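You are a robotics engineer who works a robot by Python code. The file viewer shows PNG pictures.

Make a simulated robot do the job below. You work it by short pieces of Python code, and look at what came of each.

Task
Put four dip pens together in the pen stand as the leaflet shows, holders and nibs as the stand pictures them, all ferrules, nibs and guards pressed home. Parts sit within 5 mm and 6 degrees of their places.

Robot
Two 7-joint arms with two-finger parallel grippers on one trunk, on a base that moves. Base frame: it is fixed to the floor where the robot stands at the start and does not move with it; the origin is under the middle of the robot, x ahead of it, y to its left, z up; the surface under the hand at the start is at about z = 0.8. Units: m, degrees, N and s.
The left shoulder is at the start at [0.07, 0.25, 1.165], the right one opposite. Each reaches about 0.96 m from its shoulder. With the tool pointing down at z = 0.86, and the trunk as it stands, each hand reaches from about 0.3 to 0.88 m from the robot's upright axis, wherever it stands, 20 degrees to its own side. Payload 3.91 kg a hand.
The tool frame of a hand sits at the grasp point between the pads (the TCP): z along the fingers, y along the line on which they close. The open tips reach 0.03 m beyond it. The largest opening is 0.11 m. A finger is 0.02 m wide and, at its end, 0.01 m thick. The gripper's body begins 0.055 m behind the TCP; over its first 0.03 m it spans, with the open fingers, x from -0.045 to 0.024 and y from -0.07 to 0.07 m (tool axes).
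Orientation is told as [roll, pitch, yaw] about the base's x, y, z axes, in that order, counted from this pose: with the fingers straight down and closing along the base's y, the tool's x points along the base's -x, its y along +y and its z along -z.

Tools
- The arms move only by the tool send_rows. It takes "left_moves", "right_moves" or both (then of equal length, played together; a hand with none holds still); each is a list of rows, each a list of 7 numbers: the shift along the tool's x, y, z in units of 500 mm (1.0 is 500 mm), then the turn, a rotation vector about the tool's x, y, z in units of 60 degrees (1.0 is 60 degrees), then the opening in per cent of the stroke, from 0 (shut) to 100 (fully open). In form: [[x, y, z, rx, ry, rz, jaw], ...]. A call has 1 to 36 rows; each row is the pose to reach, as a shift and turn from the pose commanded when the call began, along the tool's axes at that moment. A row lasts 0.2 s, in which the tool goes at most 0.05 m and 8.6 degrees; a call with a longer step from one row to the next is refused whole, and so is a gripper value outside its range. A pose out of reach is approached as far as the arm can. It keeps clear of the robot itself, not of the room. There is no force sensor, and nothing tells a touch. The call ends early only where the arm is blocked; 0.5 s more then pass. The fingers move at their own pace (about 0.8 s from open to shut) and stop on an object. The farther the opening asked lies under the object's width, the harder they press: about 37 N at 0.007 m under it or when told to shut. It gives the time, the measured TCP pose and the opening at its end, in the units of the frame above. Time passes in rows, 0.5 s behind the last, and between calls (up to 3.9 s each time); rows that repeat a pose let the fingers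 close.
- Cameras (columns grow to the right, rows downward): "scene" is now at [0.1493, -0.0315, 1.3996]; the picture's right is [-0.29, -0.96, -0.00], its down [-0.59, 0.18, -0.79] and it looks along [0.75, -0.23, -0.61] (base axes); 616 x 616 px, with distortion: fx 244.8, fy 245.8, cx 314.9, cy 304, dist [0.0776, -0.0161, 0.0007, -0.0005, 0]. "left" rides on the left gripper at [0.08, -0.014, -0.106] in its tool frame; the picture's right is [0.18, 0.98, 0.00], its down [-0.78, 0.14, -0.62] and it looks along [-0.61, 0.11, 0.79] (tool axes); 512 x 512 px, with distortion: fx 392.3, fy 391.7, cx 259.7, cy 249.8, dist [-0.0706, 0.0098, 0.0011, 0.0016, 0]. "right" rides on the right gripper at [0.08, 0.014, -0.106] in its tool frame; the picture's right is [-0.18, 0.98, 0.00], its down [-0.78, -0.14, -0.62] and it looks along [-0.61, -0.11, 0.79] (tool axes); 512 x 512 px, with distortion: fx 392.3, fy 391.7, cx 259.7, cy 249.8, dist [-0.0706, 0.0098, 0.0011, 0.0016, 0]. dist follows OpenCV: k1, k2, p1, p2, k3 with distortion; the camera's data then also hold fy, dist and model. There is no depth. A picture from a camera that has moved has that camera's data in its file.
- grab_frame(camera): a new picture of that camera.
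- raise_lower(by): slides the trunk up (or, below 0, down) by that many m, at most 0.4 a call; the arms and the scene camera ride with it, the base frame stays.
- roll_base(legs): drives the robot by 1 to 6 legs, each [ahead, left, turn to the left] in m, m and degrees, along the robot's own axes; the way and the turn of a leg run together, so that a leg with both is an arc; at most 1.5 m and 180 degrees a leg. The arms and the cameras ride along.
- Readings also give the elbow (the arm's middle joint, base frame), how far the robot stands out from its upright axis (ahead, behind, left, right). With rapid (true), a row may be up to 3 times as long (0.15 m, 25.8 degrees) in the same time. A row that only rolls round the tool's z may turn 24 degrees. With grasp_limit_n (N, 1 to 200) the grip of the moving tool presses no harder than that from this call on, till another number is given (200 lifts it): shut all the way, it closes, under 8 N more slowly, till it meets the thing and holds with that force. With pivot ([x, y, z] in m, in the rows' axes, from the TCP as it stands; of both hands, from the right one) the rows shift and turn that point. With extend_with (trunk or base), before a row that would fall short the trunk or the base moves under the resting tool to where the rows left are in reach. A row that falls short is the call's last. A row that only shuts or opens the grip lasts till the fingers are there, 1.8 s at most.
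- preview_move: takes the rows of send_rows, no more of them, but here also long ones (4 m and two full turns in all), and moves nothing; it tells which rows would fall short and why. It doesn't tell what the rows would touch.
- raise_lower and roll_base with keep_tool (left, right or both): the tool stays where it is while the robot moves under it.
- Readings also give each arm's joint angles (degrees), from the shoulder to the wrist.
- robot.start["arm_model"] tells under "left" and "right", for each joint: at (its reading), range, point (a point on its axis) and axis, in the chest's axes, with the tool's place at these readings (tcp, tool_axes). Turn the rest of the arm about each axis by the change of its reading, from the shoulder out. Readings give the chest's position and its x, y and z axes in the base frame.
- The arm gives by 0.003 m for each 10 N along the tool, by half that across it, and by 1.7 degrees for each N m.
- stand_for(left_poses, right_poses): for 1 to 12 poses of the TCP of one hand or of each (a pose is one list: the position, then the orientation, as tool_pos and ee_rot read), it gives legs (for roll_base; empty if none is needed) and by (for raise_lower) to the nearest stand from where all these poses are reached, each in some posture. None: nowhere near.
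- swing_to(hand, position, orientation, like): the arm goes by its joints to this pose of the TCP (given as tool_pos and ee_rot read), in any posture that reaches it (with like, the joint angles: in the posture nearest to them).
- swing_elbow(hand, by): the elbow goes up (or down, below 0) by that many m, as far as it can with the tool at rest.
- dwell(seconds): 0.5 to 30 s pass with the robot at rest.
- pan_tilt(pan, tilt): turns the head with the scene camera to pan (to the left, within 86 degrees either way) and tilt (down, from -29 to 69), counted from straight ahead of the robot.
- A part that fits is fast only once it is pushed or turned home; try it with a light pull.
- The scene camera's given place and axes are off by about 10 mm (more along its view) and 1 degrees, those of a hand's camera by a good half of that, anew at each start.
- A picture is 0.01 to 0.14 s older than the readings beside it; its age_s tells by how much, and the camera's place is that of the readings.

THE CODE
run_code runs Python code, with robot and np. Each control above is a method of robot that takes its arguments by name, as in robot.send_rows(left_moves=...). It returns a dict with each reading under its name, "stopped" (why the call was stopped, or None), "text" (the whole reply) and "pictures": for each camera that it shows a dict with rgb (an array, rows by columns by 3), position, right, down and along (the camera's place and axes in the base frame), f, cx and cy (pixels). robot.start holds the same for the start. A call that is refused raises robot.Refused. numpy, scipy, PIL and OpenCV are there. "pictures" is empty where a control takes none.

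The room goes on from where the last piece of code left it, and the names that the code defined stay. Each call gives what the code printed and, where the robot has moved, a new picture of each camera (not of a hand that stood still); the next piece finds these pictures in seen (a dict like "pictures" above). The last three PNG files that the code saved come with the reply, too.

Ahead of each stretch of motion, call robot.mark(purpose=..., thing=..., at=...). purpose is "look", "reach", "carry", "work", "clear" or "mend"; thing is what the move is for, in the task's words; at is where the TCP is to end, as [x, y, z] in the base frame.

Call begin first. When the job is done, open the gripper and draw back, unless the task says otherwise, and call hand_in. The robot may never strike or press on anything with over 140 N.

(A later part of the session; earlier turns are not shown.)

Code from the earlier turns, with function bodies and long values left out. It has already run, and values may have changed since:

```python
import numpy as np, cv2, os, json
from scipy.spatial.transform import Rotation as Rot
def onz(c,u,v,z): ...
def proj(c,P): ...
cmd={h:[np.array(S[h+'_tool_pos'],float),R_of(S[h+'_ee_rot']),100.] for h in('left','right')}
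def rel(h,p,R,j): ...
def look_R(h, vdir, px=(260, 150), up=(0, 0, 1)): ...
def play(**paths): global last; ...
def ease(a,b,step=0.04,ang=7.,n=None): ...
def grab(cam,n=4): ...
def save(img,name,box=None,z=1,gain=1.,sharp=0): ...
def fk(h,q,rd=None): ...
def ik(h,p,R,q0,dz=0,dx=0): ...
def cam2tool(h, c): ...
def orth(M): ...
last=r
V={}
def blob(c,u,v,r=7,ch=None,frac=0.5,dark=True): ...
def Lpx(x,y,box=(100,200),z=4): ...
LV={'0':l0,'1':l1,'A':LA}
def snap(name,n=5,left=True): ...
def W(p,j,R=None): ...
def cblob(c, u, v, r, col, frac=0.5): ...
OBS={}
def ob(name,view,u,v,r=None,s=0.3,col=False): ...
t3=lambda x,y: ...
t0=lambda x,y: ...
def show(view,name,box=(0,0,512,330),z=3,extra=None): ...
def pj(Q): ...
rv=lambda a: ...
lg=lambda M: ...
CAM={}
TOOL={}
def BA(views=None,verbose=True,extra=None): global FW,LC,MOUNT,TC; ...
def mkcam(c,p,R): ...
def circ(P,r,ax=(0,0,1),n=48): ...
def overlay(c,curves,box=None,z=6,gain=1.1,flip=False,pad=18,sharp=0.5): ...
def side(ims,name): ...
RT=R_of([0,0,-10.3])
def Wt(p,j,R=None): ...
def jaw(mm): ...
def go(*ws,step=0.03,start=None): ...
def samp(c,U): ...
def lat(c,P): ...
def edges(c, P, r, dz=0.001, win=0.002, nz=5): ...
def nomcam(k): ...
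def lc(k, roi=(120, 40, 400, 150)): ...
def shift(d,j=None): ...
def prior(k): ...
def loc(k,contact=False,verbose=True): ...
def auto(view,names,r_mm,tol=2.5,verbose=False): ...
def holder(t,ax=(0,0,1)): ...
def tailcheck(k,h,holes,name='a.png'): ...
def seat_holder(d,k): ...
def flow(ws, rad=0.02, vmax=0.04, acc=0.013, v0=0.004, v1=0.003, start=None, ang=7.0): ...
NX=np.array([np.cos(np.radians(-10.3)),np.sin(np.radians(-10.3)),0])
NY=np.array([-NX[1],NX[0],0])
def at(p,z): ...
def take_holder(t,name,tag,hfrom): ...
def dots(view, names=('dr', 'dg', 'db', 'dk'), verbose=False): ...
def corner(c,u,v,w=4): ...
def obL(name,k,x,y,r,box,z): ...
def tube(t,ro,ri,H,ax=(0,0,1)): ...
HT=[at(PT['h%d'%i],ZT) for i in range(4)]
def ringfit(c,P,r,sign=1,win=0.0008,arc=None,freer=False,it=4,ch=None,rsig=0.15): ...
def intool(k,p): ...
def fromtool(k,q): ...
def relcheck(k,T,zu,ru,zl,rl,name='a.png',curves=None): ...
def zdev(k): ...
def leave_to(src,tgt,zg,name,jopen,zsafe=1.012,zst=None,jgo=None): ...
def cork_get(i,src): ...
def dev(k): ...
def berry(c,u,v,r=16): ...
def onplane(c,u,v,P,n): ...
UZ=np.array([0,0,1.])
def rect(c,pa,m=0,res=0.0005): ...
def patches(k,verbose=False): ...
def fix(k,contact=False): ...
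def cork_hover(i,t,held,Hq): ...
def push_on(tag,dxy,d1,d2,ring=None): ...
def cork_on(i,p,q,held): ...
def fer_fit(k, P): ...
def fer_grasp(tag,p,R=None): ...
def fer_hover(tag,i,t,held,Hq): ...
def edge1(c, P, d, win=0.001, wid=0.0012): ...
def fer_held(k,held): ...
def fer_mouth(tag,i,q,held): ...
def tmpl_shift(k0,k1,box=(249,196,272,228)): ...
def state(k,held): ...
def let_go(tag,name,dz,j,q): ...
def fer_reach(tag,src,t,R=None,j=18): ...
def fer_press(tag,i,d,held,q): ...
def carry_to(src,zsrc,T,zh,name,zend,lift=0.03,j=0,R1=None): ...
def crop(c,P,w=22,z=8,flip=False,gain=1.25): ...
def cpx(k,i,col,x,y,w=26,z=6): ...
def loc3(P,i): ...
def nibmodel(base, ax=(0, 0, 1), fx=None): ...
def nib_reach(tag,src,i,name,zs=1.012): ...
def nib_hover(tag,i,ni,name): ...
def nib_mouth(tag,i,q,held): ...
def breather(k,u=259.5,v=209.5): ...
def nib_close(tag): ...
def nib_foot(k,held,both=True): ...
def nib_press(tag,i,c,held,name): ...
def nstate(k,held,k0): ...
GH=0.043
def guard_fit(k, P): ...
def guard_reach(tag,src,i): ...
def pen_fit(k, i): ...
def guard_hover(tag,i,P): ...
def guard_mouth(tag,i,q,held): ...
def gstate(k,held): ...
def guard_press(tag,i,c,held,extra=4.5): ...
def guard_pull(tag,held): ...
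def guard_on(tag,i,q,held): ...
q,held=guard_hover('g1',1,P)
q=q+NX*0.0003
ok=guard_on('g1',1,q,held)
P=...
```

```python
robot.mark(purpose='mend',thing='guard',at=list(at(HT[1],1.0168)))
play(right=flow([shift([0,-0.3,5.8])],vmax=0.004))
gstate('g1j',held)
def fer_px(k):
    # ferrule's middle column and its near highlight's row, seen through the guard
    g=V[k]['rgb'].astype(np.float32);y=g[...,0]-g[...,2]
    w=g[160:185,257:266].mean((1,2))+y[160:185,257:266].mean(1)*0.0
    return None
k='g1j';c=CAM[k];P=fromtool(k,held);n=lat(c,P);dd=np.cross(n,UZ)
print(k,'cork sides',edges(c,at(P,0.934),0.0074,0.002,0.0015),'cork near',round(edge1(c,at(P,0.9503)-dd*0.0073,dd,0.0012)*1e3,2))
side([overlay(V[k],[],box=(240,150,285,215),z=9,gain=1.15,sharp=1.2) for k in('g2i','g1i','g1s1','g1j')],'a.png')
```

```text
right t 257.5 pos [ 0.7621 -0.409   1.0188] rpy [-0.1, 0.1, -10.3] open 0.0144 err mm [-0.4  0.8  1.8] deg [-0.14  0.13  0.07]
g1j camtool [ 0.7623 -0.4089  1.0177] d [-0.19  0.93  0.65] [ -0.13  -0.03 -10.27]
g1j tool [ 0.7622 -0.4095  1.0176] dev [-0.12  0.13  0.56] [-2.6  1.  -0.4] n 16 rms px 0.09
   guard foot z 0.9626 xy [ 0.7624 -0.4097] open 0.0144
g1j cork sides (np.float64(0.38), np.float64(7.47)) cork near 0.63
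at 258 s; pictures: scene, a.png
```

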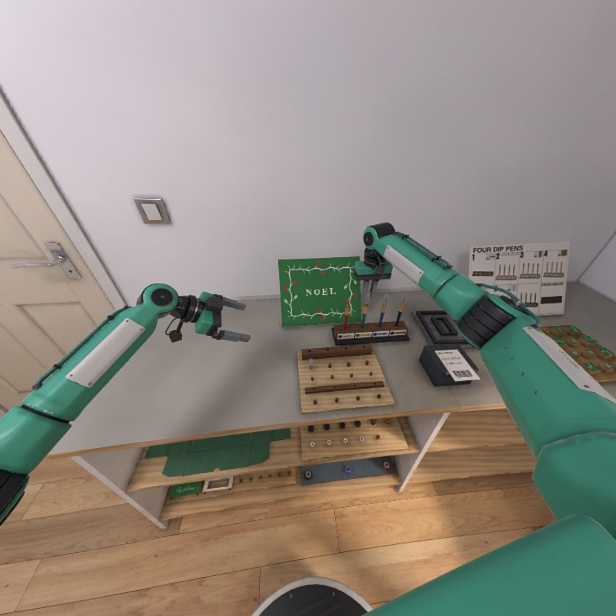

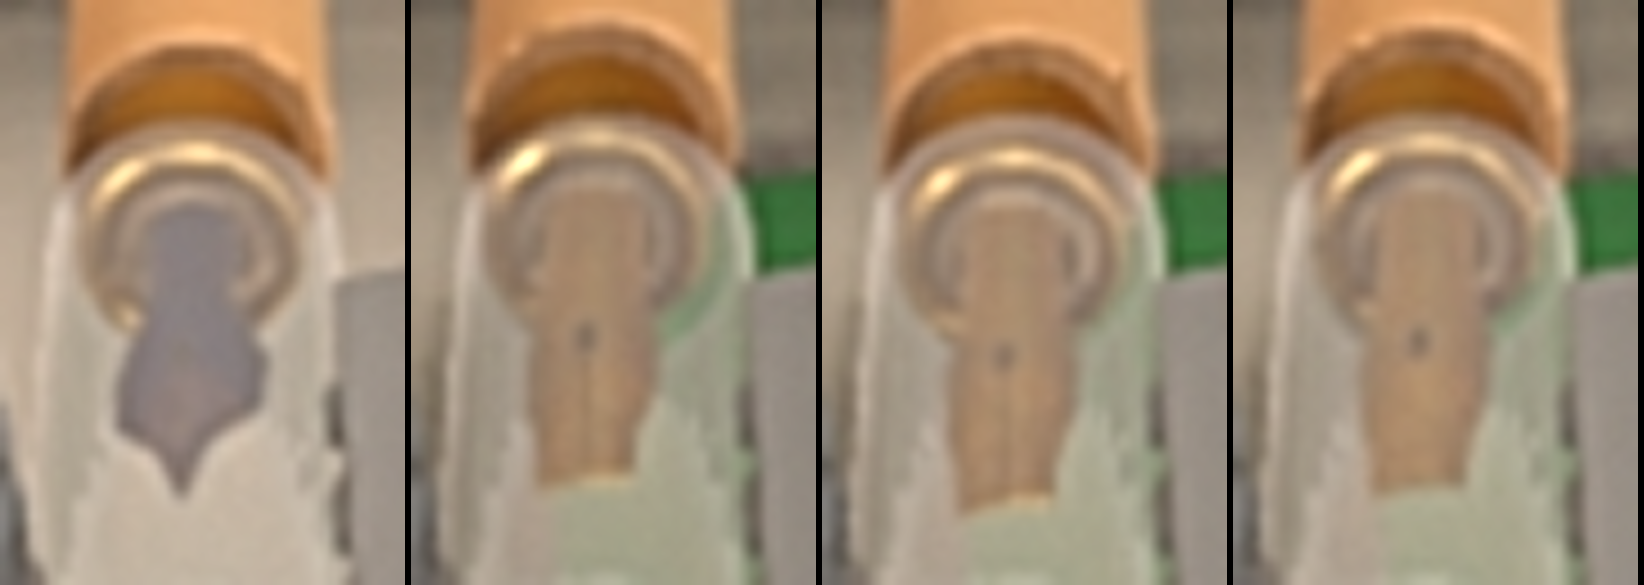

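```python
V['g1i']=V['g1j'];LV['g1i']=LV['g1j']
for k in('g1s1',):
    for o in OBS.values(): o.pop(k,None)
robot.mark(purpose='carry',thing='guard',at=list(at(HT[1],1.006)))
c=[-0.25,0.0]
play(right=[shift(c+[-0.3])]+flow([shift(c+[-4.8])],vmax=0.0015,start=shift(c+[-0.3])))
gstate('g1s1',held)
side([overlay(V[k],[],box=(240,150,285,215),z=9,gain=1.15,sharp=1.2) for k in('g2s1','g1j','g1s1')],'a.png')
```

```text
right t 258.7 pos [ 0.7627 -0.4095  1.0159] rpy [0.0, -0.1, -10.2] open 0.0144 err mm [0.4 0.3 3.7] deg [-0.07 -0.09  0.17]
g1s1 camtool [ 0.7626 -0.4087  1.0163] d [0.31 1.07 4.12] [ -0.12  -0.22 -10.28]
g1s1 tool [ 0.762  -0.4093  1.0158] dev [-0.08  0.28  3.55] [-1.7 -1.6  0.1] n 16 rms px 0.11
   guard foot z 0.9608 xy [ 0.7622 -0.4096] open 0.0144
at 259 s; pictures: scene, a.png
```

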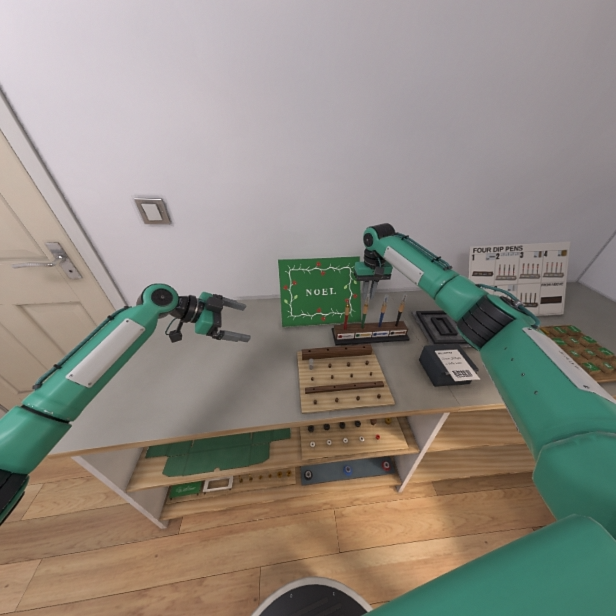

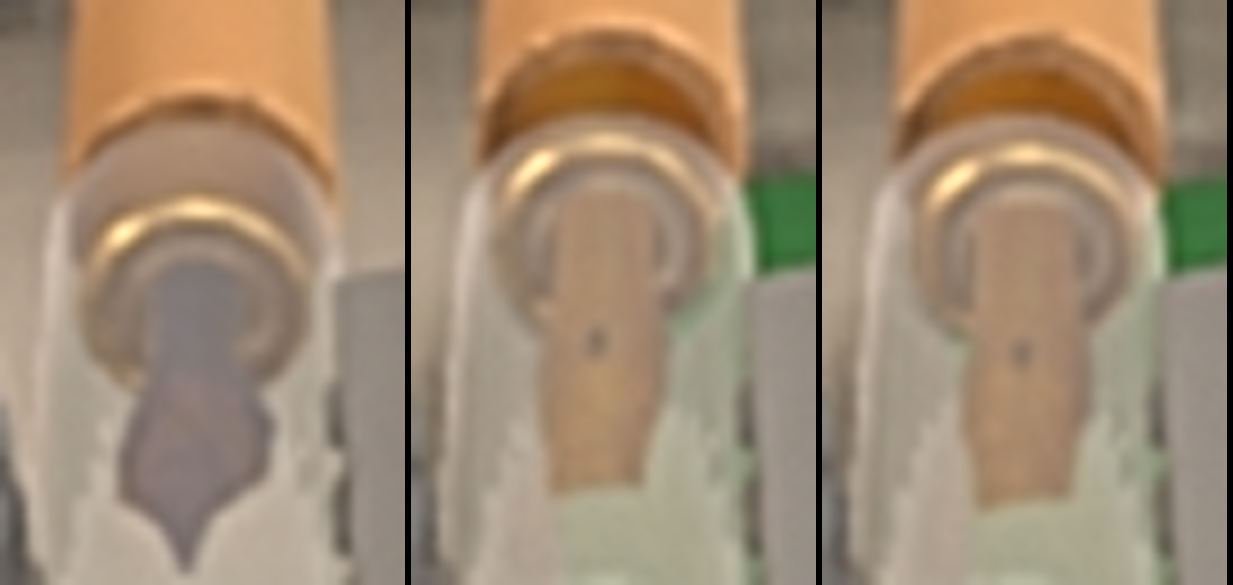

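```python
def hl(k):
    # row of the ferrule's near highlight, row of the guard's near edge, middle column of the ferrule
    g=V[k]['rgb'].astype(np.float32);z=10
    col=cv2.resize(g[150:195,259:264].mean(1)[:,None,:],(1,450),interpolation=cv2.INTER_CUBIC)[:,0];rows=(np.arange(450)+.5)/z-.5+150
    s=(col[:,0]+col[:,1])*(rows>163.5);i=s.argmax();w=np.clip(s[max(0,i-12):i+13]-s[i]*0.9,0,None);r=(rows[max(0,i-12):i+13]*w).sum()/w.sum()
    b=np.gradient(col[:,2])*((rows>159)&(rows<min(166,r-1.5)));j=b.argmax()
    return r,rows[j]
def pred(k,hd,xoff=0):
    P=fromtool(k,hd);c=CAM[k];n=lat(c,P);dd=np.cross(n,UZ)
    return proj(c,at(P,0.9601)+dd*(xoff-0.0053))[0][1],proj(c,P-UZ*GH-dd*0.0076)[0][1]
HD={'g3':np.array([-0.00047,-0.00018,0.01245]),'g2':np.array([-0.00039,-0.00018,0.01177]),'g1':held}
print(held)
for k in('g3s1','g3s2','g3r','g2i','g2s1','g2s2','g1j','g1s1'):
    hd=HD[k[:2]];m=hl(k);p=pred(k,hd);s=(pred(k,hd,0.001)[0]-p[0])
    print(k,np.round(m,2),np.round(p,2),'pen x',round((m[0]-p[0])/s,2),'guard x',round((m[1]-p[1])/s,2),'diff',round((m[0]-p[0]-m[1]+p[1])/s,2))
```

```text
[-0.0002 -0.0002  0.012 ]
g3s1 [171.51 162.95] [171.42 162.24] pen x 0.05 guard x 0.35 diff -0.31
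g3s2 [176.44 161.15] [177.07 161.91] pen x -0.31 guard x -0.37 diff 0.07
g3r [177.76 162.05] [177.26 162.19] pen x 0.24 guard x -0.07 diff 0.31
g2i [166.47 162.95] [165.32 162.6 ] pen x 0.58 guard x 0.18 diff 0.41
g2s1 [172.73 162.95] [171.27 162.54] pen x 0.73 guard x 0.2 diff 0.52
g2s2 [178.06 163.05] [177.72 162.38] pen x 0.17 guard x 0.33 diff -0.16
g1j [165.34 162.05] [164.26 162.05] pen x 0.55 guard x -0.0 diff 0.55
g1s1 [166.69 162.05] [165.81 161.88] pen x 0.45 guard x 0.08 diff 0.36
at 259 s; pictures: none, as the robot has not moved
```

```python
def rel_off(k,ref='g1j',base=(-0.2,0.05)):
    # guard minus pen (mm) along the view and across it, from the pen's shift in the picture against ref
    a=V[ref]['rgb'].astype(np.float32);b=V[k]['rgb'].astype(np.float32);box=(252,168,272,192);m=5;z=10
    A=cv2.resize(a[box[1]:box[3],box[0]:box[2]],None,fx=z,fy=z,interpolation=cv2.INTER_CUBIC)
    B=cv2.resize(b[box[1]-m:box[3]+m,box[0]-m:box[2]+m],None,fx=z,fy=z,interpolation=cv2.INTER_CUBIC)
    M=cv2.matchTemplate(B,A,cv2.TM_CCOEFF_NORMED);j,i=np.unravel_index(M.argmax(),M.shape);du,dv=i/z-m,j/z-m
    u0=np.array([261.5,178.]);P0=onz(CAM[ref],*u0,0.9625);P1=onz(CAM[k],*(u0+[du,dv]),0.9625)
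    g=lambda kk:fromtool(kk,held+[0,0,GH])
    d=((g(k)-P1)-(g(ref)-P0))*1e3;n=lat(CAM[k],P1);dd=np.cross(n,UZ)
    o=np.array([d@dd+base[0],d@n+base[1]]);print(k,'guard-pen along, across',o.round(2),'gap',round((g(k)[2]-0.9608)*1e3,2),'pen at',((P1-P0)*1e3).round(2)[:2],round(float(M.max()),2))
    return o[0]*dd+o[1]*n
rel_off('g1s1')
robot.mark(purpose='mend',thing='guard',at=list(at(HT[1],1.0165)))
up=shift([0.2,0.1,7.0])
play(right=flow([up],vmax=0.005)+flow([shift([0.2,0.1,4.3])],vmax=0.0015,start=up))
gstate('g1k',held);o=rel_off('g1k')
side([overlay(V[k],[],box=(240,150,285,215),z=9,gain=1.15,sharp=1.2) for k in('g1j','g1k')],'a.png')
```

```text
g1s1 guard-pen along, across [ 0.11 -0.5 ] gap 0.01 pen at [-0.17  0.81] 0.93
right t 259.7 pos [ 0.7612 -0.4084  1.0177] rpy [-0.1, 0.1, -10.3] open 0.0144 err mm [-1.3  1.3  1.2] deg [-0.14  0.13  0.07]
g1k camtool [ 0.7637 -0.4094  1.0175] d [1.26 0.28 1.02] [ -0.25  -0.13 -10.34]
g1k tool [ 0.7621 -0.4087  1.017 ] dev [-0.19  0.82  0.48] [-2.6  1.2 -0.4] n 16 rms px 0.09
   guard foot z 0.962 xy [ 0.7622 -0.4089] open 0.0144
g1k guard-pen along, across [-0.26  0.75] gap 1.24 pen at [-0.32  0.11] 0.95
at 260 s; pictures: scene, a.png
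```

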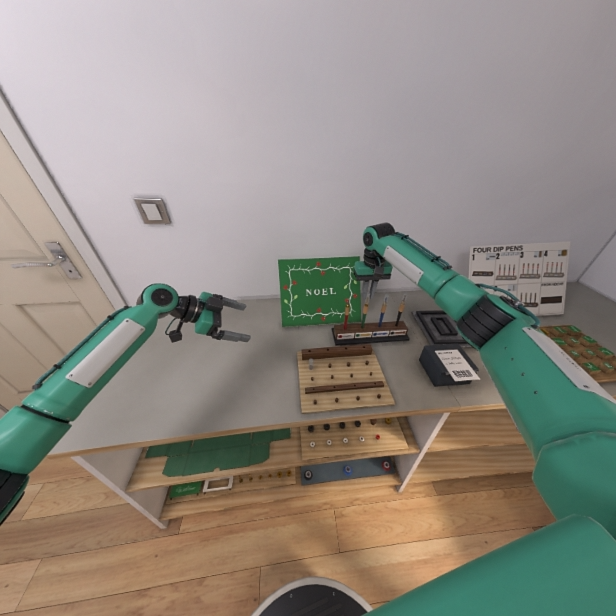

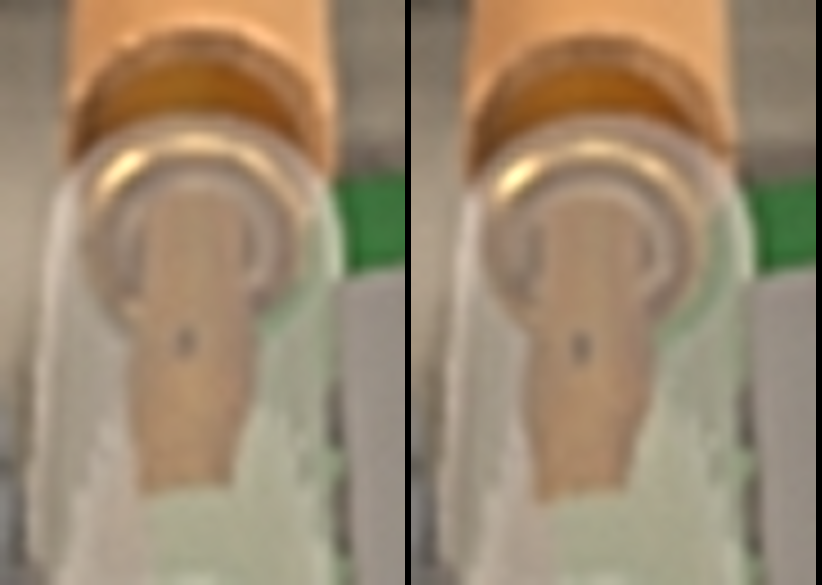

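```python
print(o,held,cmd['right'][0],last['right_tool_pos'])
robot.mark(purpose='carry',thing='guard',at=list(at(HT[1],1.005)))
c=-0.75*o
play(right=[shift([c[0],c[1],-0.4])])
for o_ in OBS.values(): o_.pop('g1l',None)
gstate('g1l',held);o=rel_off('g1l')
side([overlay(V[k],[],box=(235,145,290,255),z=6,gain=1.2,sharp=1) for k in ['g1j','g1k','g1l']]+[overlay(LV['g1l'],[],box=(230,130,300,215),z=8,flip=True,sharp=1)],'a.png')
```

```text
[ 0.0158  0.7955 -0.    ] [-0.0002 -0.0002  0.012 ] [ 0.7625 -0.4097  1.0165] [0.7612, -0.4084, 1.0177]
right t 260.2 pos [ 0.7613 -0.4105  1.0166] rpy [-0.1, 0.1, -10.3] open 0.0144 err mm [-1.2 -0.2  0.5] deg [-0.14  0.13  0.07]
g1l camtool [ 0.7621 -0.4101  1.0167] d [-0.36  0.19  0.57] [ -0.28   0.05 -10.34]
g1l tool [ 0.7623 -0.41    1.0164] dev [0.08 0.08 0.22] [-2.5  0.9 -0.2] n 16 rms px 0.11
   guard foot z 0.9614 xy [ 0.7625 -0.4103] open 0.0144
g1l guard-pen along, across [ 0.54 -0.37] gap 0.58 pen at [-0.41  0.1 ] 0.94
at 260 s; pictures: scene, a.png
```

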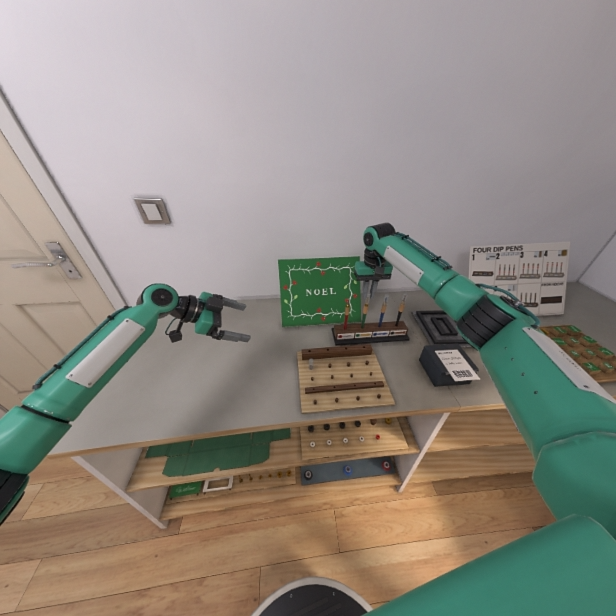

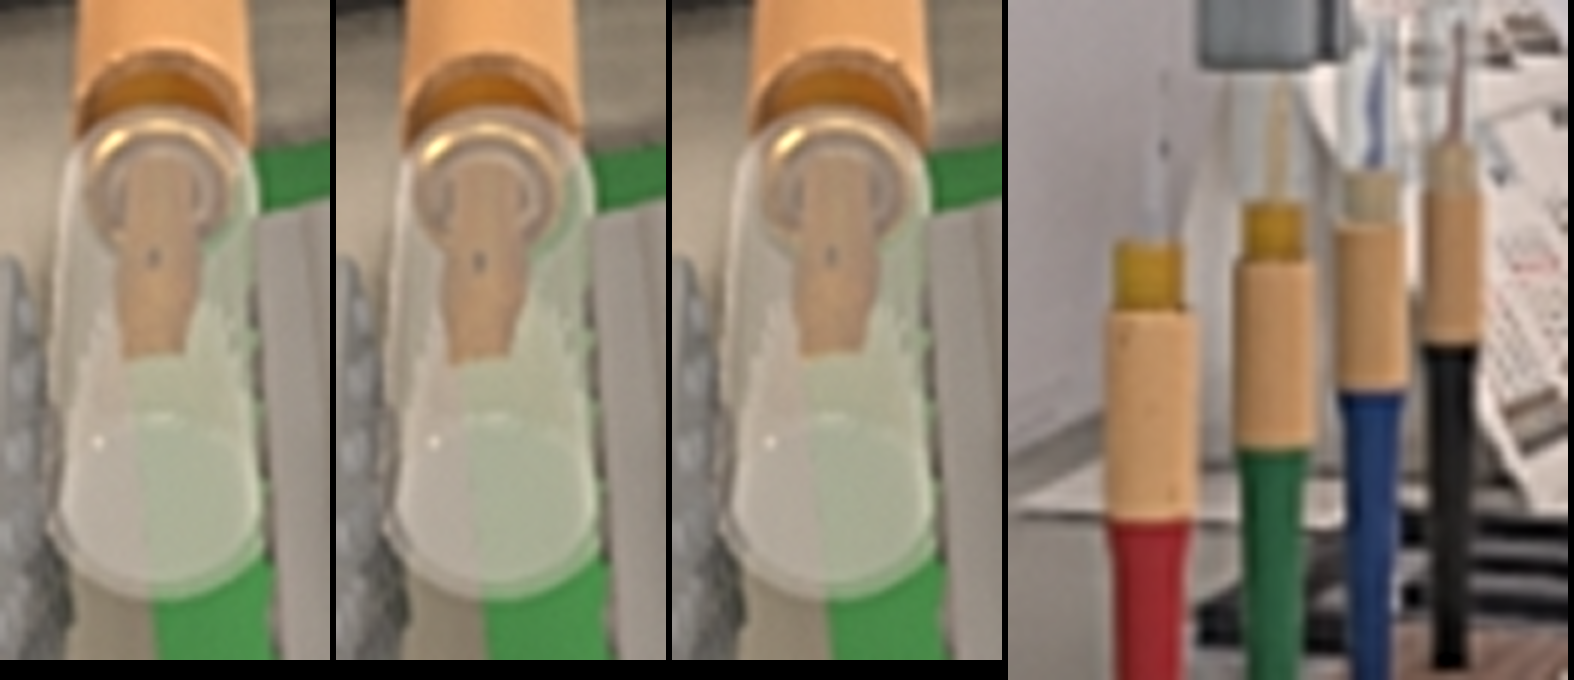

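```python
c=-0.45*o
play(right=[shift([c[0],c[1],-0.2])])
for o_ in OBS.values(): o_.pop('g1m',None)
gstate('g1m',held);o=rel_off('g1m');rel_off('g1k');rel_off('g1l')
for k in ['g1j','g1k','g1l','g1m']: print(k,np.round(V[k]['cmd'][0]*1e3,2),np.round(TOOL[k][0]*1e3,2),V[k]['rd'].get('right_joints'))
side([overlay(V[k],[],box=(240,150,285,205),z=10,gain=1.2,sharp=1) for k in ['g1j','g1l','g1m']]+[overlay(LV['g1m'],[],box=(250,130,285,175),z=12,flip=True,sharp=1)],'a.png')
```

```text
right t 260.5 pos [ 0.7613 -0.4105  1.0167] rpy [-0.1, 0.1, -10.3] open 0.0144 err mm [-1.  -0.4  0.8] deg [-0.14  0.13  0.07]
g1m camtool [ 0.7621 -0.4102  1.0167] d [-0.16 -0.09  0.8 ] [ -0.29   0.03 -10.35]
g1m tool [ 0.7624 -0.4101  1.0163] dev [ 0.36 -0.25  0.4 ] [-2.5  0.4 -0.4] n 16 rms px 0.11
   guard foot z 0.9614 xy [ 0.7626 -0.4104] open 0.0144
g1m guard-pen along, across [ 0.76 -0.42] gap 0.56 pen at [-0.47  0.13] 0.93
g1k guard-pen along, across [-0.26  0.75] gap 1.24 pen at [-0.32  0.11] 0.95
g1l guard-pen along, across [ 0.54 -0.37] gap 0.58 pen at [-0.41  0.1 ] 0.94
g1j [ 762.52 -409.82 1017.02] [ 762.2  -409.48 1017.61] None
g1k [ 762.47 -409.72 1016.52] [ 762.08 -408.69 1017.03] None
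g1l [ 762.46 -410.32 1016.12] [ 762.34 -410.03 1016.37] None
g1m [ 762.29 -410.08 1015.92] [ 762.45 -410.12 1016.35] None
at 261 s; pictures: scene, a.png
```

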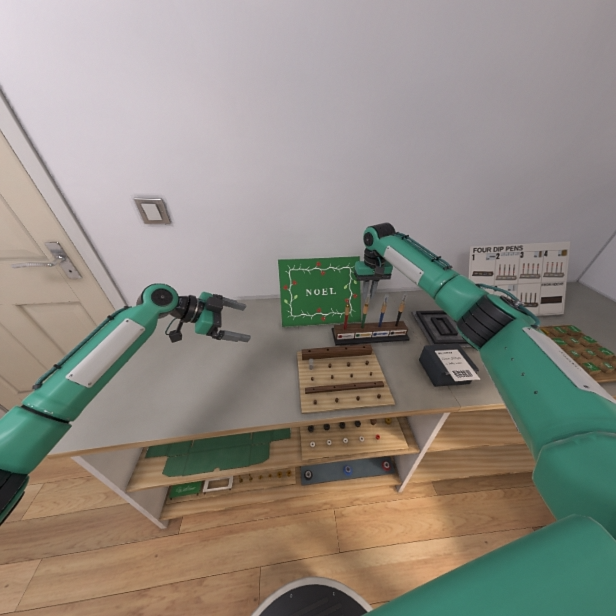

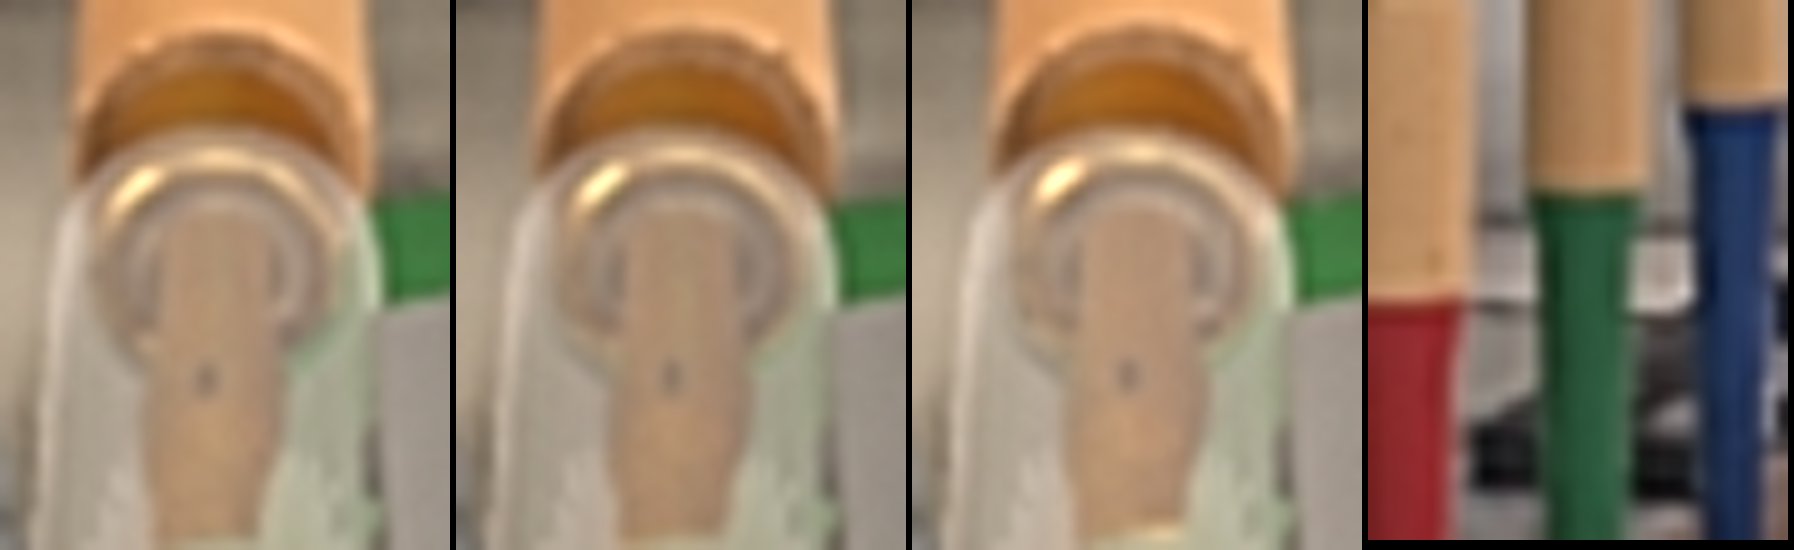

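```python
print([k for k in V['g1m']['rd']])
for k in V:
    if k[0]=='g' and k in TOOL and k[1] in '123':
        rd=V[k]['rd'];c=V[k]['cmd'][0]
        R=TOOL[k][1];ro=np.degrees(Rot.from_matrix(R@V[k]['cmd'][1].T).as_rotvec())
        print(k.ljust(6),'cmd',np.round(c*1e3,2),'tool-cmd',np.round((TOOL[k][0]-c)*1e3,2),'rot',ro.round(2),'read-cmd',np.round((np.array(rd['right_tool_pos'])-c)*1e3,1),[rd[x] for x in rd if 'right' in x and 'joint' in x])
```

```text
['stopped', 'text', 't', 'left_tool_pos', 'left_ee_rot', 'left_opening', 'left_joint angles', 'left_elbow', 'right_tool_pos', 'right_ee_rot', 'right_opening', 'right_joint angles', 'right_elbow', "right joints allow a turn about the tool's z of", 'trunk travel left (down, up)', 'robot x, y, heading', 'stands out', 'chest position', 'chest axes', 'head pan, tilt']
g3p    cmd [ 624.59 -365.28  861.98] tool-cmd [-0.33 -0.03  0.49] rot [-0.1  -0.03  0.05] read-cmd [-0.7 -0.6  1.1] [[52.2, 48.9, -61.0, 85.7, 66.1, -86.9, 41.5], [200.0, -210.0]]
g3g    cmd [ 624.59 -365.28  861.98] tool-cmd [-0.25 -0.45  0.41] rot [-0.08  0.03  0.05] read-cmd [-0.6 -0.7  1. ] [[52.2, 48.9, -60.9, 85.5, 66.3, -87.0, 41.4], [200.0, -210.0]]
g3h    cmd [ 738.3  -543.19 1049.96] tool-cmd [-1.14 -0.14  0.37] rot [-0.12  0.07  0.05] read-cmd [-1.5  0.5  1.4] [[77.2, 43.5, -57.4, 46.5, 66.6, -100.0, 8.6], [170.0, -180.0]]
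g3i    cmd [ 738.57 -543.23 1017.67] tool-cmd [-0.3   0.69  0.28] rot [-0.06  0.08  0.04] read-cmd [-0.1 -0.7  1.5] [[74.5, 43.0, -57.1, 45.9, 66.3, -97.3, 8.4], [170.0, -180.0]]
g3s1   cmd [ 738.07 -543.88 1011.17] tool-cmd [-0.17  0.63 -0.29] rot [-0.15  0.12 -0.  ] read-cmd [-0.6  0.1 -0.5] [[73.8, 43.1, -57.0, 45.8, 66.2, -96.7, 8.3], [170.0, -180.0]]
g3s2   cmd [ 738.07 -543.88 1001.06] tool-cmd [-0.63  1.61  4.06] rot [-0.24 -0.1   0.02] read-cmd [-0.3  0.3  4.5] [[73.1, 43.0, -56.9, 46.0, 66.0, -96.0, 8.4], [170.0, -180.0]]
g3s3   cmd [ 738.07 -543.88 1007.96] tool-cmd [-0.26  0.56 -0.35] rot [-0.12 -0.02  0.01] read-cmd [-0.7  0.4 -0.4] [[73.4, 43.0, -56.7, 45.8, 66.0, -96.4, 8.2], [170.0, -180.0]]
g3r    cmd [ 738.07 -543.88 1004.96] tool-cmd [-0.51  0.66  0.19] rot [-0.06  0.05  0.01] read-cmd [-0.8 -0.4 -0.7] [[74.0, 43.3, -58.9, 45.7, 67.7, -95.6, 8.5], [170.0, -180.0]]
g2p    cmd [ 636.29 -301.34  862.05] tool-cmd [-0.33 -0.15 -0.2 ] rot [-0.06  0.03  0.05] read-cmd [-1.3 -0.6 -0.3] [[53.4, 42.2, -61.6, 85.0, 63.6, -89.3, 46.6], [180.0, -220.0]]
g2g    cmd [ 636.29 -301.34  862.05] tool-cmd [-0.25 -0.28 -0.38] rot [-0.05 -0.03  0.04] read-cmd [-1.4 -1.  -0.6] [[53.3, 42.3, -61.6, 85.2, 63.5, -89.1, 46.6], [180.0, -220.0]]
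g2h    cmd [ 750.4  -476.29 1049.36] tool-cmd [-0.04  0.39  0.2 ] rot [-0.2   0.02  0.09] read-cmd [-0.4  1.6 -0.3] [[76.0, 40.1, -57.0, 51.7, 66.1, -101.2, 16.3], [160.0, -190.0]]
g2i    cmd [ 750.3  -476.57 1017.16] tool-cmd [-0.36  0.37 -0.32] rot [-0.18  0.04  0.1 ] read-cmd [-0.8  0.2 -0.9] [[73.7, 40.2, -58.2, 51.4, 66.7, -97.9, 16.3], [160.0, -190.0]]
g2s1   cmd [ 750.57 -476.59 1010.66] tool-cmd [-0.87  0.6   0.03] rot [-0.28  0.03  0.08] read-cmd [-1.7  1.2  0.6] [[73.1, 40.1, -58.2, 51.3, 66.6, -97.4, 16.3], [160.0, -190.0]]
g2s2   cmd [ 750.57 -476.59 1000.46] tool-cmd [-0.76  1.48  3.89] rot [-0.31 -0.09  0.06] read-cmd [-1.3  1.2  4.8] [[72.6, 39.9, -58.1, 50.9, 66.4, -96.7, 16.1], [160.0, -190.0]]
g2s3   cmd [ 750.57 -476.59 1007.25] tool-cmd [-0.4   1.14 -0.05] rot [-0.33  0.03  0.06] read-cmd [-0.6  0.5  1.7] [[72.8, 40.0, -58.0, 51.1, 66.4, -97.1, 16.2], [160.0, -190.0]]
g2r    cmd [ 750.57 -476.59 1003.75] tool-cmd [-0.06  0.27  0.2 ] rot [-0.13  0.06  0.11] read-cmd [ 0.5 -0.1  0.8] [[72.7, 39.8, -58.0, 50.7, 66.4, -96.9, 16.0], [160.0, -190.0]]
g1p    cmd [ 647.99 -237.4   862.11] tool-cmd [-0.23  0.51 -0.36] rot [-0.14  0.05  0.08] read-cmd [-0.2  0.6 -0.5] [[55.4, 35.2, -63.9, 82.9, 61.8, -90.7, 51.4], [170.0, -220.0]]
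g1g    cmd [ 647.87 -238.09  862.11] tool-cmd [-0.36 -0.12  0.12] rot [-0.11  0.08  0.07] read-cmd [-0.7 -0.1  0.9] [[55.4, 35.3, -63.8, 82.8, 62.0, -90.7, 51.2], [170.0, -220.0]]
g1h    cmd [ 762.73 -409.43 1049.66] tool-cmd [ 0.34 -0.54 -0.13] rot [-0.15  0.03  0.08] read-cmd [ 1.  -2.2  0.7] [[76.3, 35.6, -58.2, 53.7, 66.4, -101.6, 22.7], [150.0, -190.0]]
g1i    cmd [ 762.52 -409.82 1017.02] tool-cmd [-0.18  0.64  0.46] rot [-0.14  0.05  0.06] read-cmd [-0.4  0.8  1.8] [[74.5, 36.0, -60.1, 53.6, 67.3, -98.4, 22.9], [150.0, -190.0]]
g1s1   cmd [ 762.27 -409.82 1012.22] tool-cmd [-0.27  0.47  3.58] rot [-0.15 -0.08  0.08] read-cmd [0.4 0.3 3.7] [[74.3, 36.0, -60.0, 53.6, 67.3, -98.1, 22.9], [150.0, -190.0]]
g1j    cmd [ 762.52 -409.82 1017.02] tool-cmd [-0.32  0.34  0.59] rot [-0.2   0.07  0.05] read-cmd [-0.4  0.8  1.8] [[74.5, 36.0, -60.1, 53.6, 67.3, -98.4, 22.9], [150.0, -190.0]]
g1k    cmd [ 762.47 -409.72 1016.52] tool-cmd [-0.39  1.03  0.51] rot [-0.2   0.08  0.05] read-cmd [-1.3  1.3  1.2] [[74.4, 35.9, -60.0, 53.7, 67.2, -98.5, 23.0], [150.0, -190.0]]
g1l    cmd [ 762.46 -410.32 1016.12] tool-cmd [-0.11  0.28  0.25] rot [-0.2   0.07  0.06] read-cmd [-1.2 -0.2  0.5] [[74.4, 35.9, -59.9, 53.5, 67.2, -98.4, 22.8], [150.0, -190.0]]
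g1m    cmd [ 762.29 -410.08 1015.92] tool-cmd [ 0.16 -0.04  0.43] rot [-0.2   0.04  0.05] read-cmd [-1.  -0.4  0.8] [[74.4, 35.9, -59.9, 53.5, 67.2, -98.4, 22.8], [150.0, -190.0]]
at 261 s; pictures: none, as the robot has not moved
```

```python
def lean(th,d,held,base=None):
    # pose with the guard leaned th degrees (far lip low) about its mouth, mouth shifted by d (mm)
    p,R,j=base or cmd['right'];f=held+[0,0,GH];F=p+R@f+np.array(d)*1e-3
    R2=rv(np.array(NY)*np.radians(th))@(TC[1].T@RT)
    return [F-R2@f,R2,j]
def mouth(k,held,i):
    F=fromtool(k,held+[0,0,GH]);print(k,'mouth - hole (NX,NY) mm',np.round([(F-HT[i])@NX*1e3,(F-HT[i])@NY*1e3],2),'z',round(F[2],4));return F
print(NX,NY,np.abs(cmd['right'][1]-TC[1].T@RT).max())
for k in['g1j','g1l','g1m']: mouth(k,held,1)
print('pen',(pen_fit('g1m',1)-HT[1])*1e3)
robot.mark(purpose='mend',thing='guard',at=list(at(HT[1],1.012)))
w=lean(5,0.3*NX+[0,0,0.4],held)
play(right=flow([w],vmax=0.003,ang=3))
snap('g1n');fix('g1n',True);F=mouth('g1n',held,1);q=pen_fit('g1n',1);print('pen',(q-HT[1])*1e3)
side([overlay(V['g1n'],[circ(q,0.0058,n=24),circ(F,0.0076,n=24)],z=12,pad=12,gain=1.2,sharp=1),overlay(V['g1n'],[],box=(235,145,290,255),z=6,gain=1.2,sharp=1),overlay(LV['g1n'],[],box=(230,130,300,215),z=8,flip=True,sharp=1)],'a.png')
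```

```text
[ 0.9839 -0.1788  0.    ] [0.1788 0.9839 0.    ] 0.0
g1j mouth - hole (NX,NY) mm [-0.31 -0.49] z 0.9626
g1l mouth - hole (NX,NY) mm [-0.07 -1.01] z 0.9614
g1m mouth - hole (NX,NY) mm [ 0.08 -1.07] z 0.9614
  cork sides [-0.0168 -0.0471] [[-0.0, 7.54], [0.47, 7.06], [-0.16, 6.91]] ferrule lip [-0.4981 -0.1914] 0.14
pen [-0.4481 -0.0512 -0.9   ]
right t 261.4 pos [ 0.7668 -0.4098  1.0175] rpy [-0.2, 4.8, -10.5] open 0.0144 err mm [-0.5  1.2  1.4] deg [-0.28 -0.15 -0.11]
g1n camtool [ 0.7682 -0.4108  1.0163] d [0.89 0.16 0.2 ] [ -0.33   4.74 -10.36]
g1n tool [ 0.7669 -0.4108  1.0166] dev [-0.18  0.01  0.44] [-4.7 -2.6 -1. ] n 15 rms px 0.16
g1n mouth - hole (NX,NY) mm [-0.01 -1.  ] z 0.9618
  cork sides [-0.0111 -0.0279] [[-0.07, 7.57], [0.0, 7.7], [0.92, 6.83]] ferrule lip [-0.2777 -0.1661] 0.13
pen [-0.2356 -0.0606 -0.9   ]
at 262 s; pictures: scene, right, a.png
```

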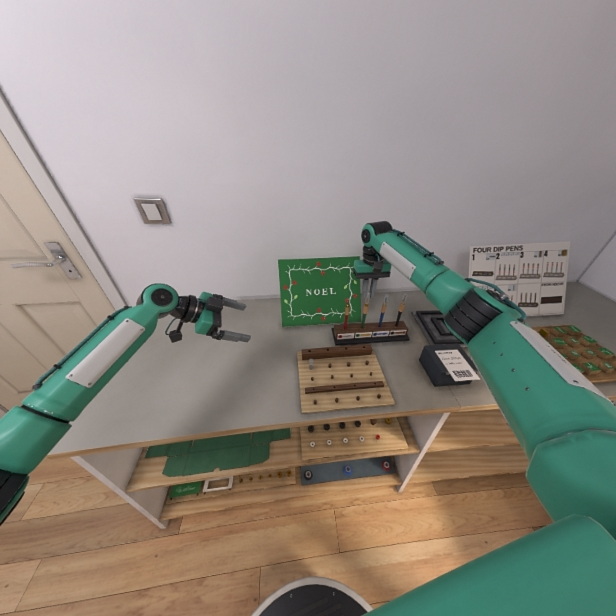

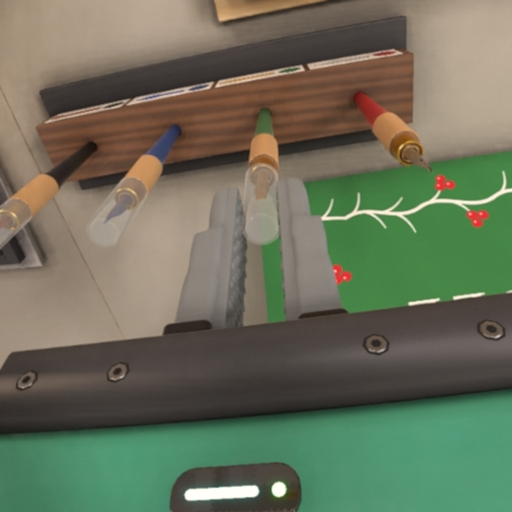

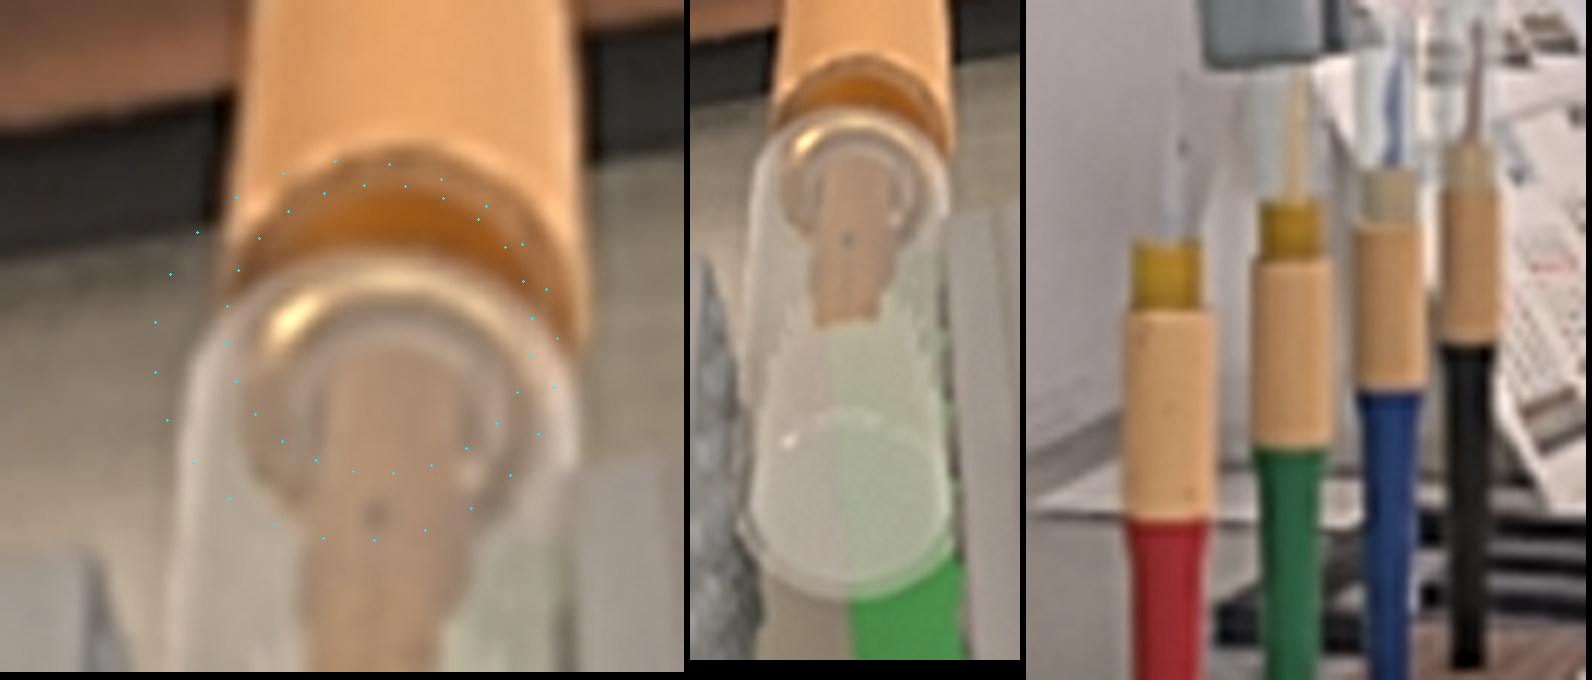

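```python
w=lean(5,0.15*NX+0.1*NY+[0,0,-4.0],held)
play(right=flow([w],vmax=0.0012))
snap('g1o');fix('g1o',True);F=mouth('g1o',held,1)
side([overlay(V[k],[],box=(235,145,290,255),z=6,gain=1.2,sharp=1) for k in['g1n','g1o']]+[overlay(LV[k],[],box=(230,130,300,215),z=8,flip=True,sharp=1) for k in['g1n','g1o']],'a.png')
```

```text
right t 262.5 pos [ 0.7673 -0.4107  1.0153] rpy [-0.1, 4.8, -10.5] open 0.0144 err mm [-0.2  0.2  3.2] deg [-0.18 -0.17 -0.12]
g1o camtool [ 0.7681 -0.4101  1.0159] d [0.65 0.81 3.81] [ -0.33   4.74 -10.34]
g1o tool [ 0.7675 -0.41    1.0162] dev [0.24 0.76 4.03] [-3.3 -2.7 -0.7] n 14 rms px 0.17
g1o mouth - hole (NX,NY) mm [ 0.4  -0.01] z 0.9614
at 263 s; pictures: scene, a.png
```

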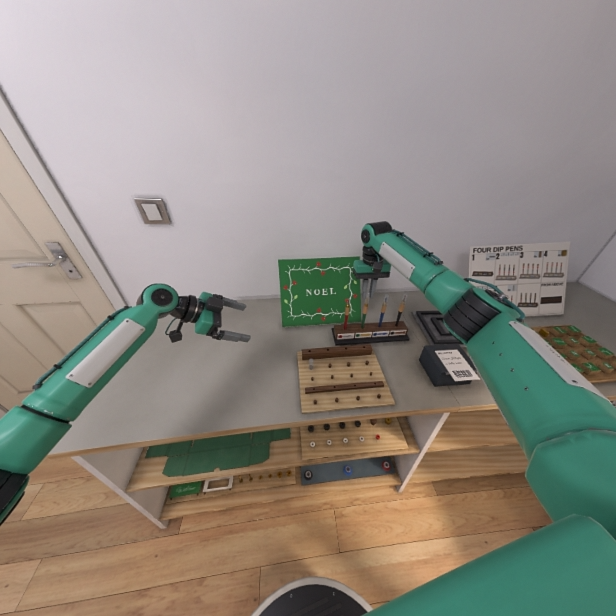

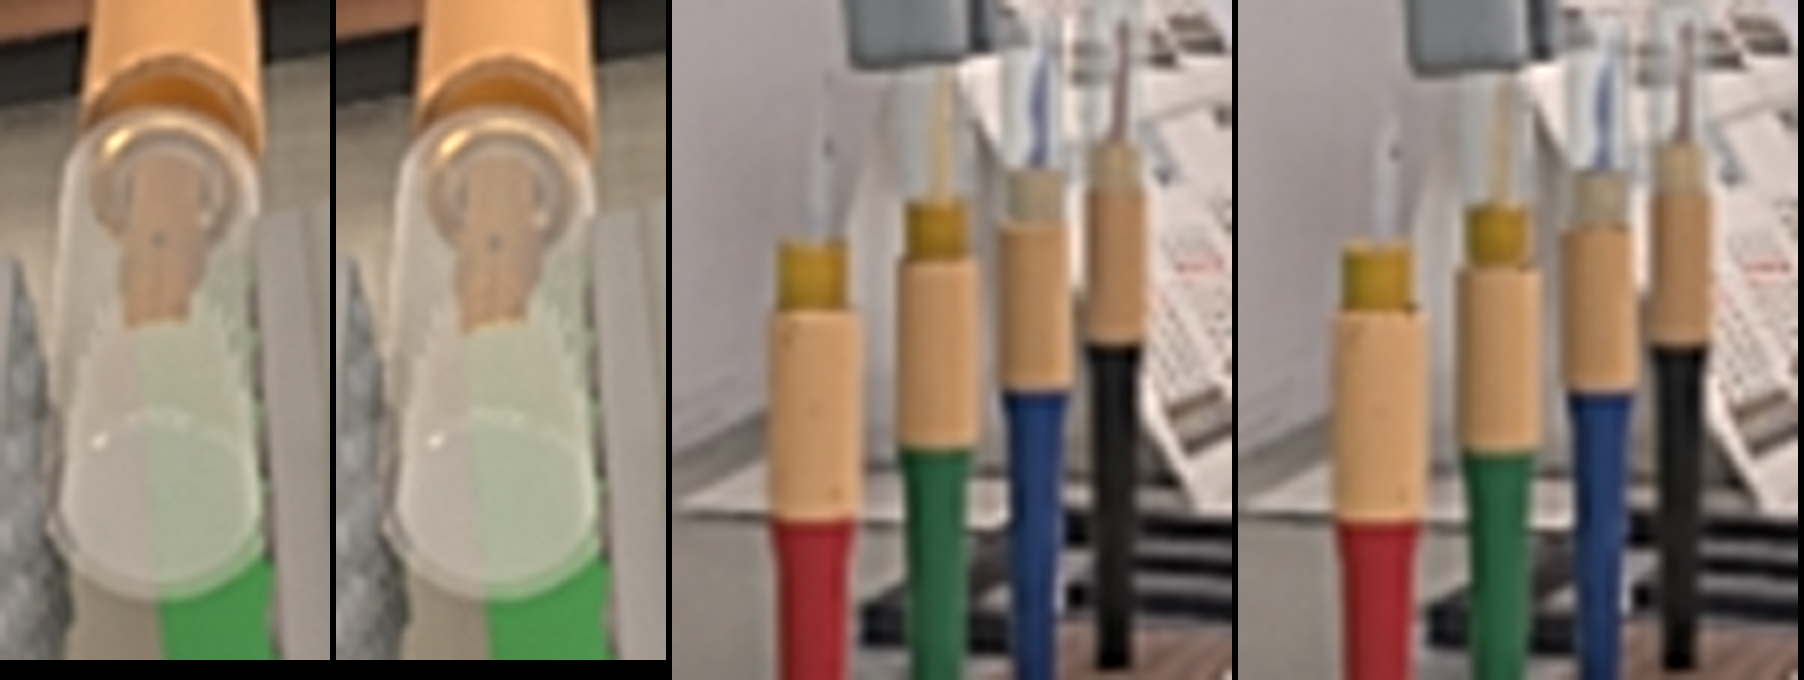

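```python
def reg(ref,k,box=(150,230,360,330)):
    a=cv2.cvtColor(LV[ref]['rgb'].astype(np.float32),cv2.COLOR_RGB2GRAY);b=cv2.cvtColor(LV[k]['rgb'].astype(np.float32),cv2.COLOR_RGB2GRAY)
    M=np.eye(2,3,dtype=np.float32);mask=np.zeros(a.shape,np.uint8);mask[box[1]:box[3],box[0]:box[2]]=1
    cc,M=cv2.findTransformECC(a,b,M,cv2.MOTION_TRANSLATION,(3,100,1e-6),mask,1)
    return M
print(LV['g1n']['rgb'].dtype,LV['g1n']['rgb'].shape)
pp=proj(lc('g1m'),HT[1]);print(pp)
u,v=np.round(np.array(pp).ravel()[:2]).astype(int)
from PIL import Image
ims=[]
for k in['g1p','g1i','g1k','g1m','g1n','g1o']:
    M=reg('g1p',k,(u-60,v-110,u+60,v-30));print(k,M[:,2])
    b=cv2.warpAffine(LV[k]['rgb'].astype(np.float32),M,(512,512),flags=cv2.INTER_CUBIC|cv2.WARP_INVERSE_MAP)
    d=b if k=='g1p' else 128+4*(b-LV['g1p']['rgb'].astype(np.float32))
    c=d[v-14:v+26,u-13:u+14][::-1,::-1]
    ims.append(np.clip(cv2.resize(np.ascontiguousarray(c),None,fx=12,fy=12,interpolation=cv2.INTER_CUBIC),0,255).astype(np.uint8))
Image.fromarray(np.hstack(ims)).save('a.png')
```

```text
float32 (512, 512, 3)
[[266.6952 189.6433]]
g1p [ 0. -0.]
g1i [ 0.1075 -0.0906]
g1k [ 0.2103 -0.1753]
g1m [ 0.1801 -0.0195]
g1n [ 0.175  -0.0488]
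g1o [ 0.3501 -0.2534]
at 263 s; pictures: a.png
```

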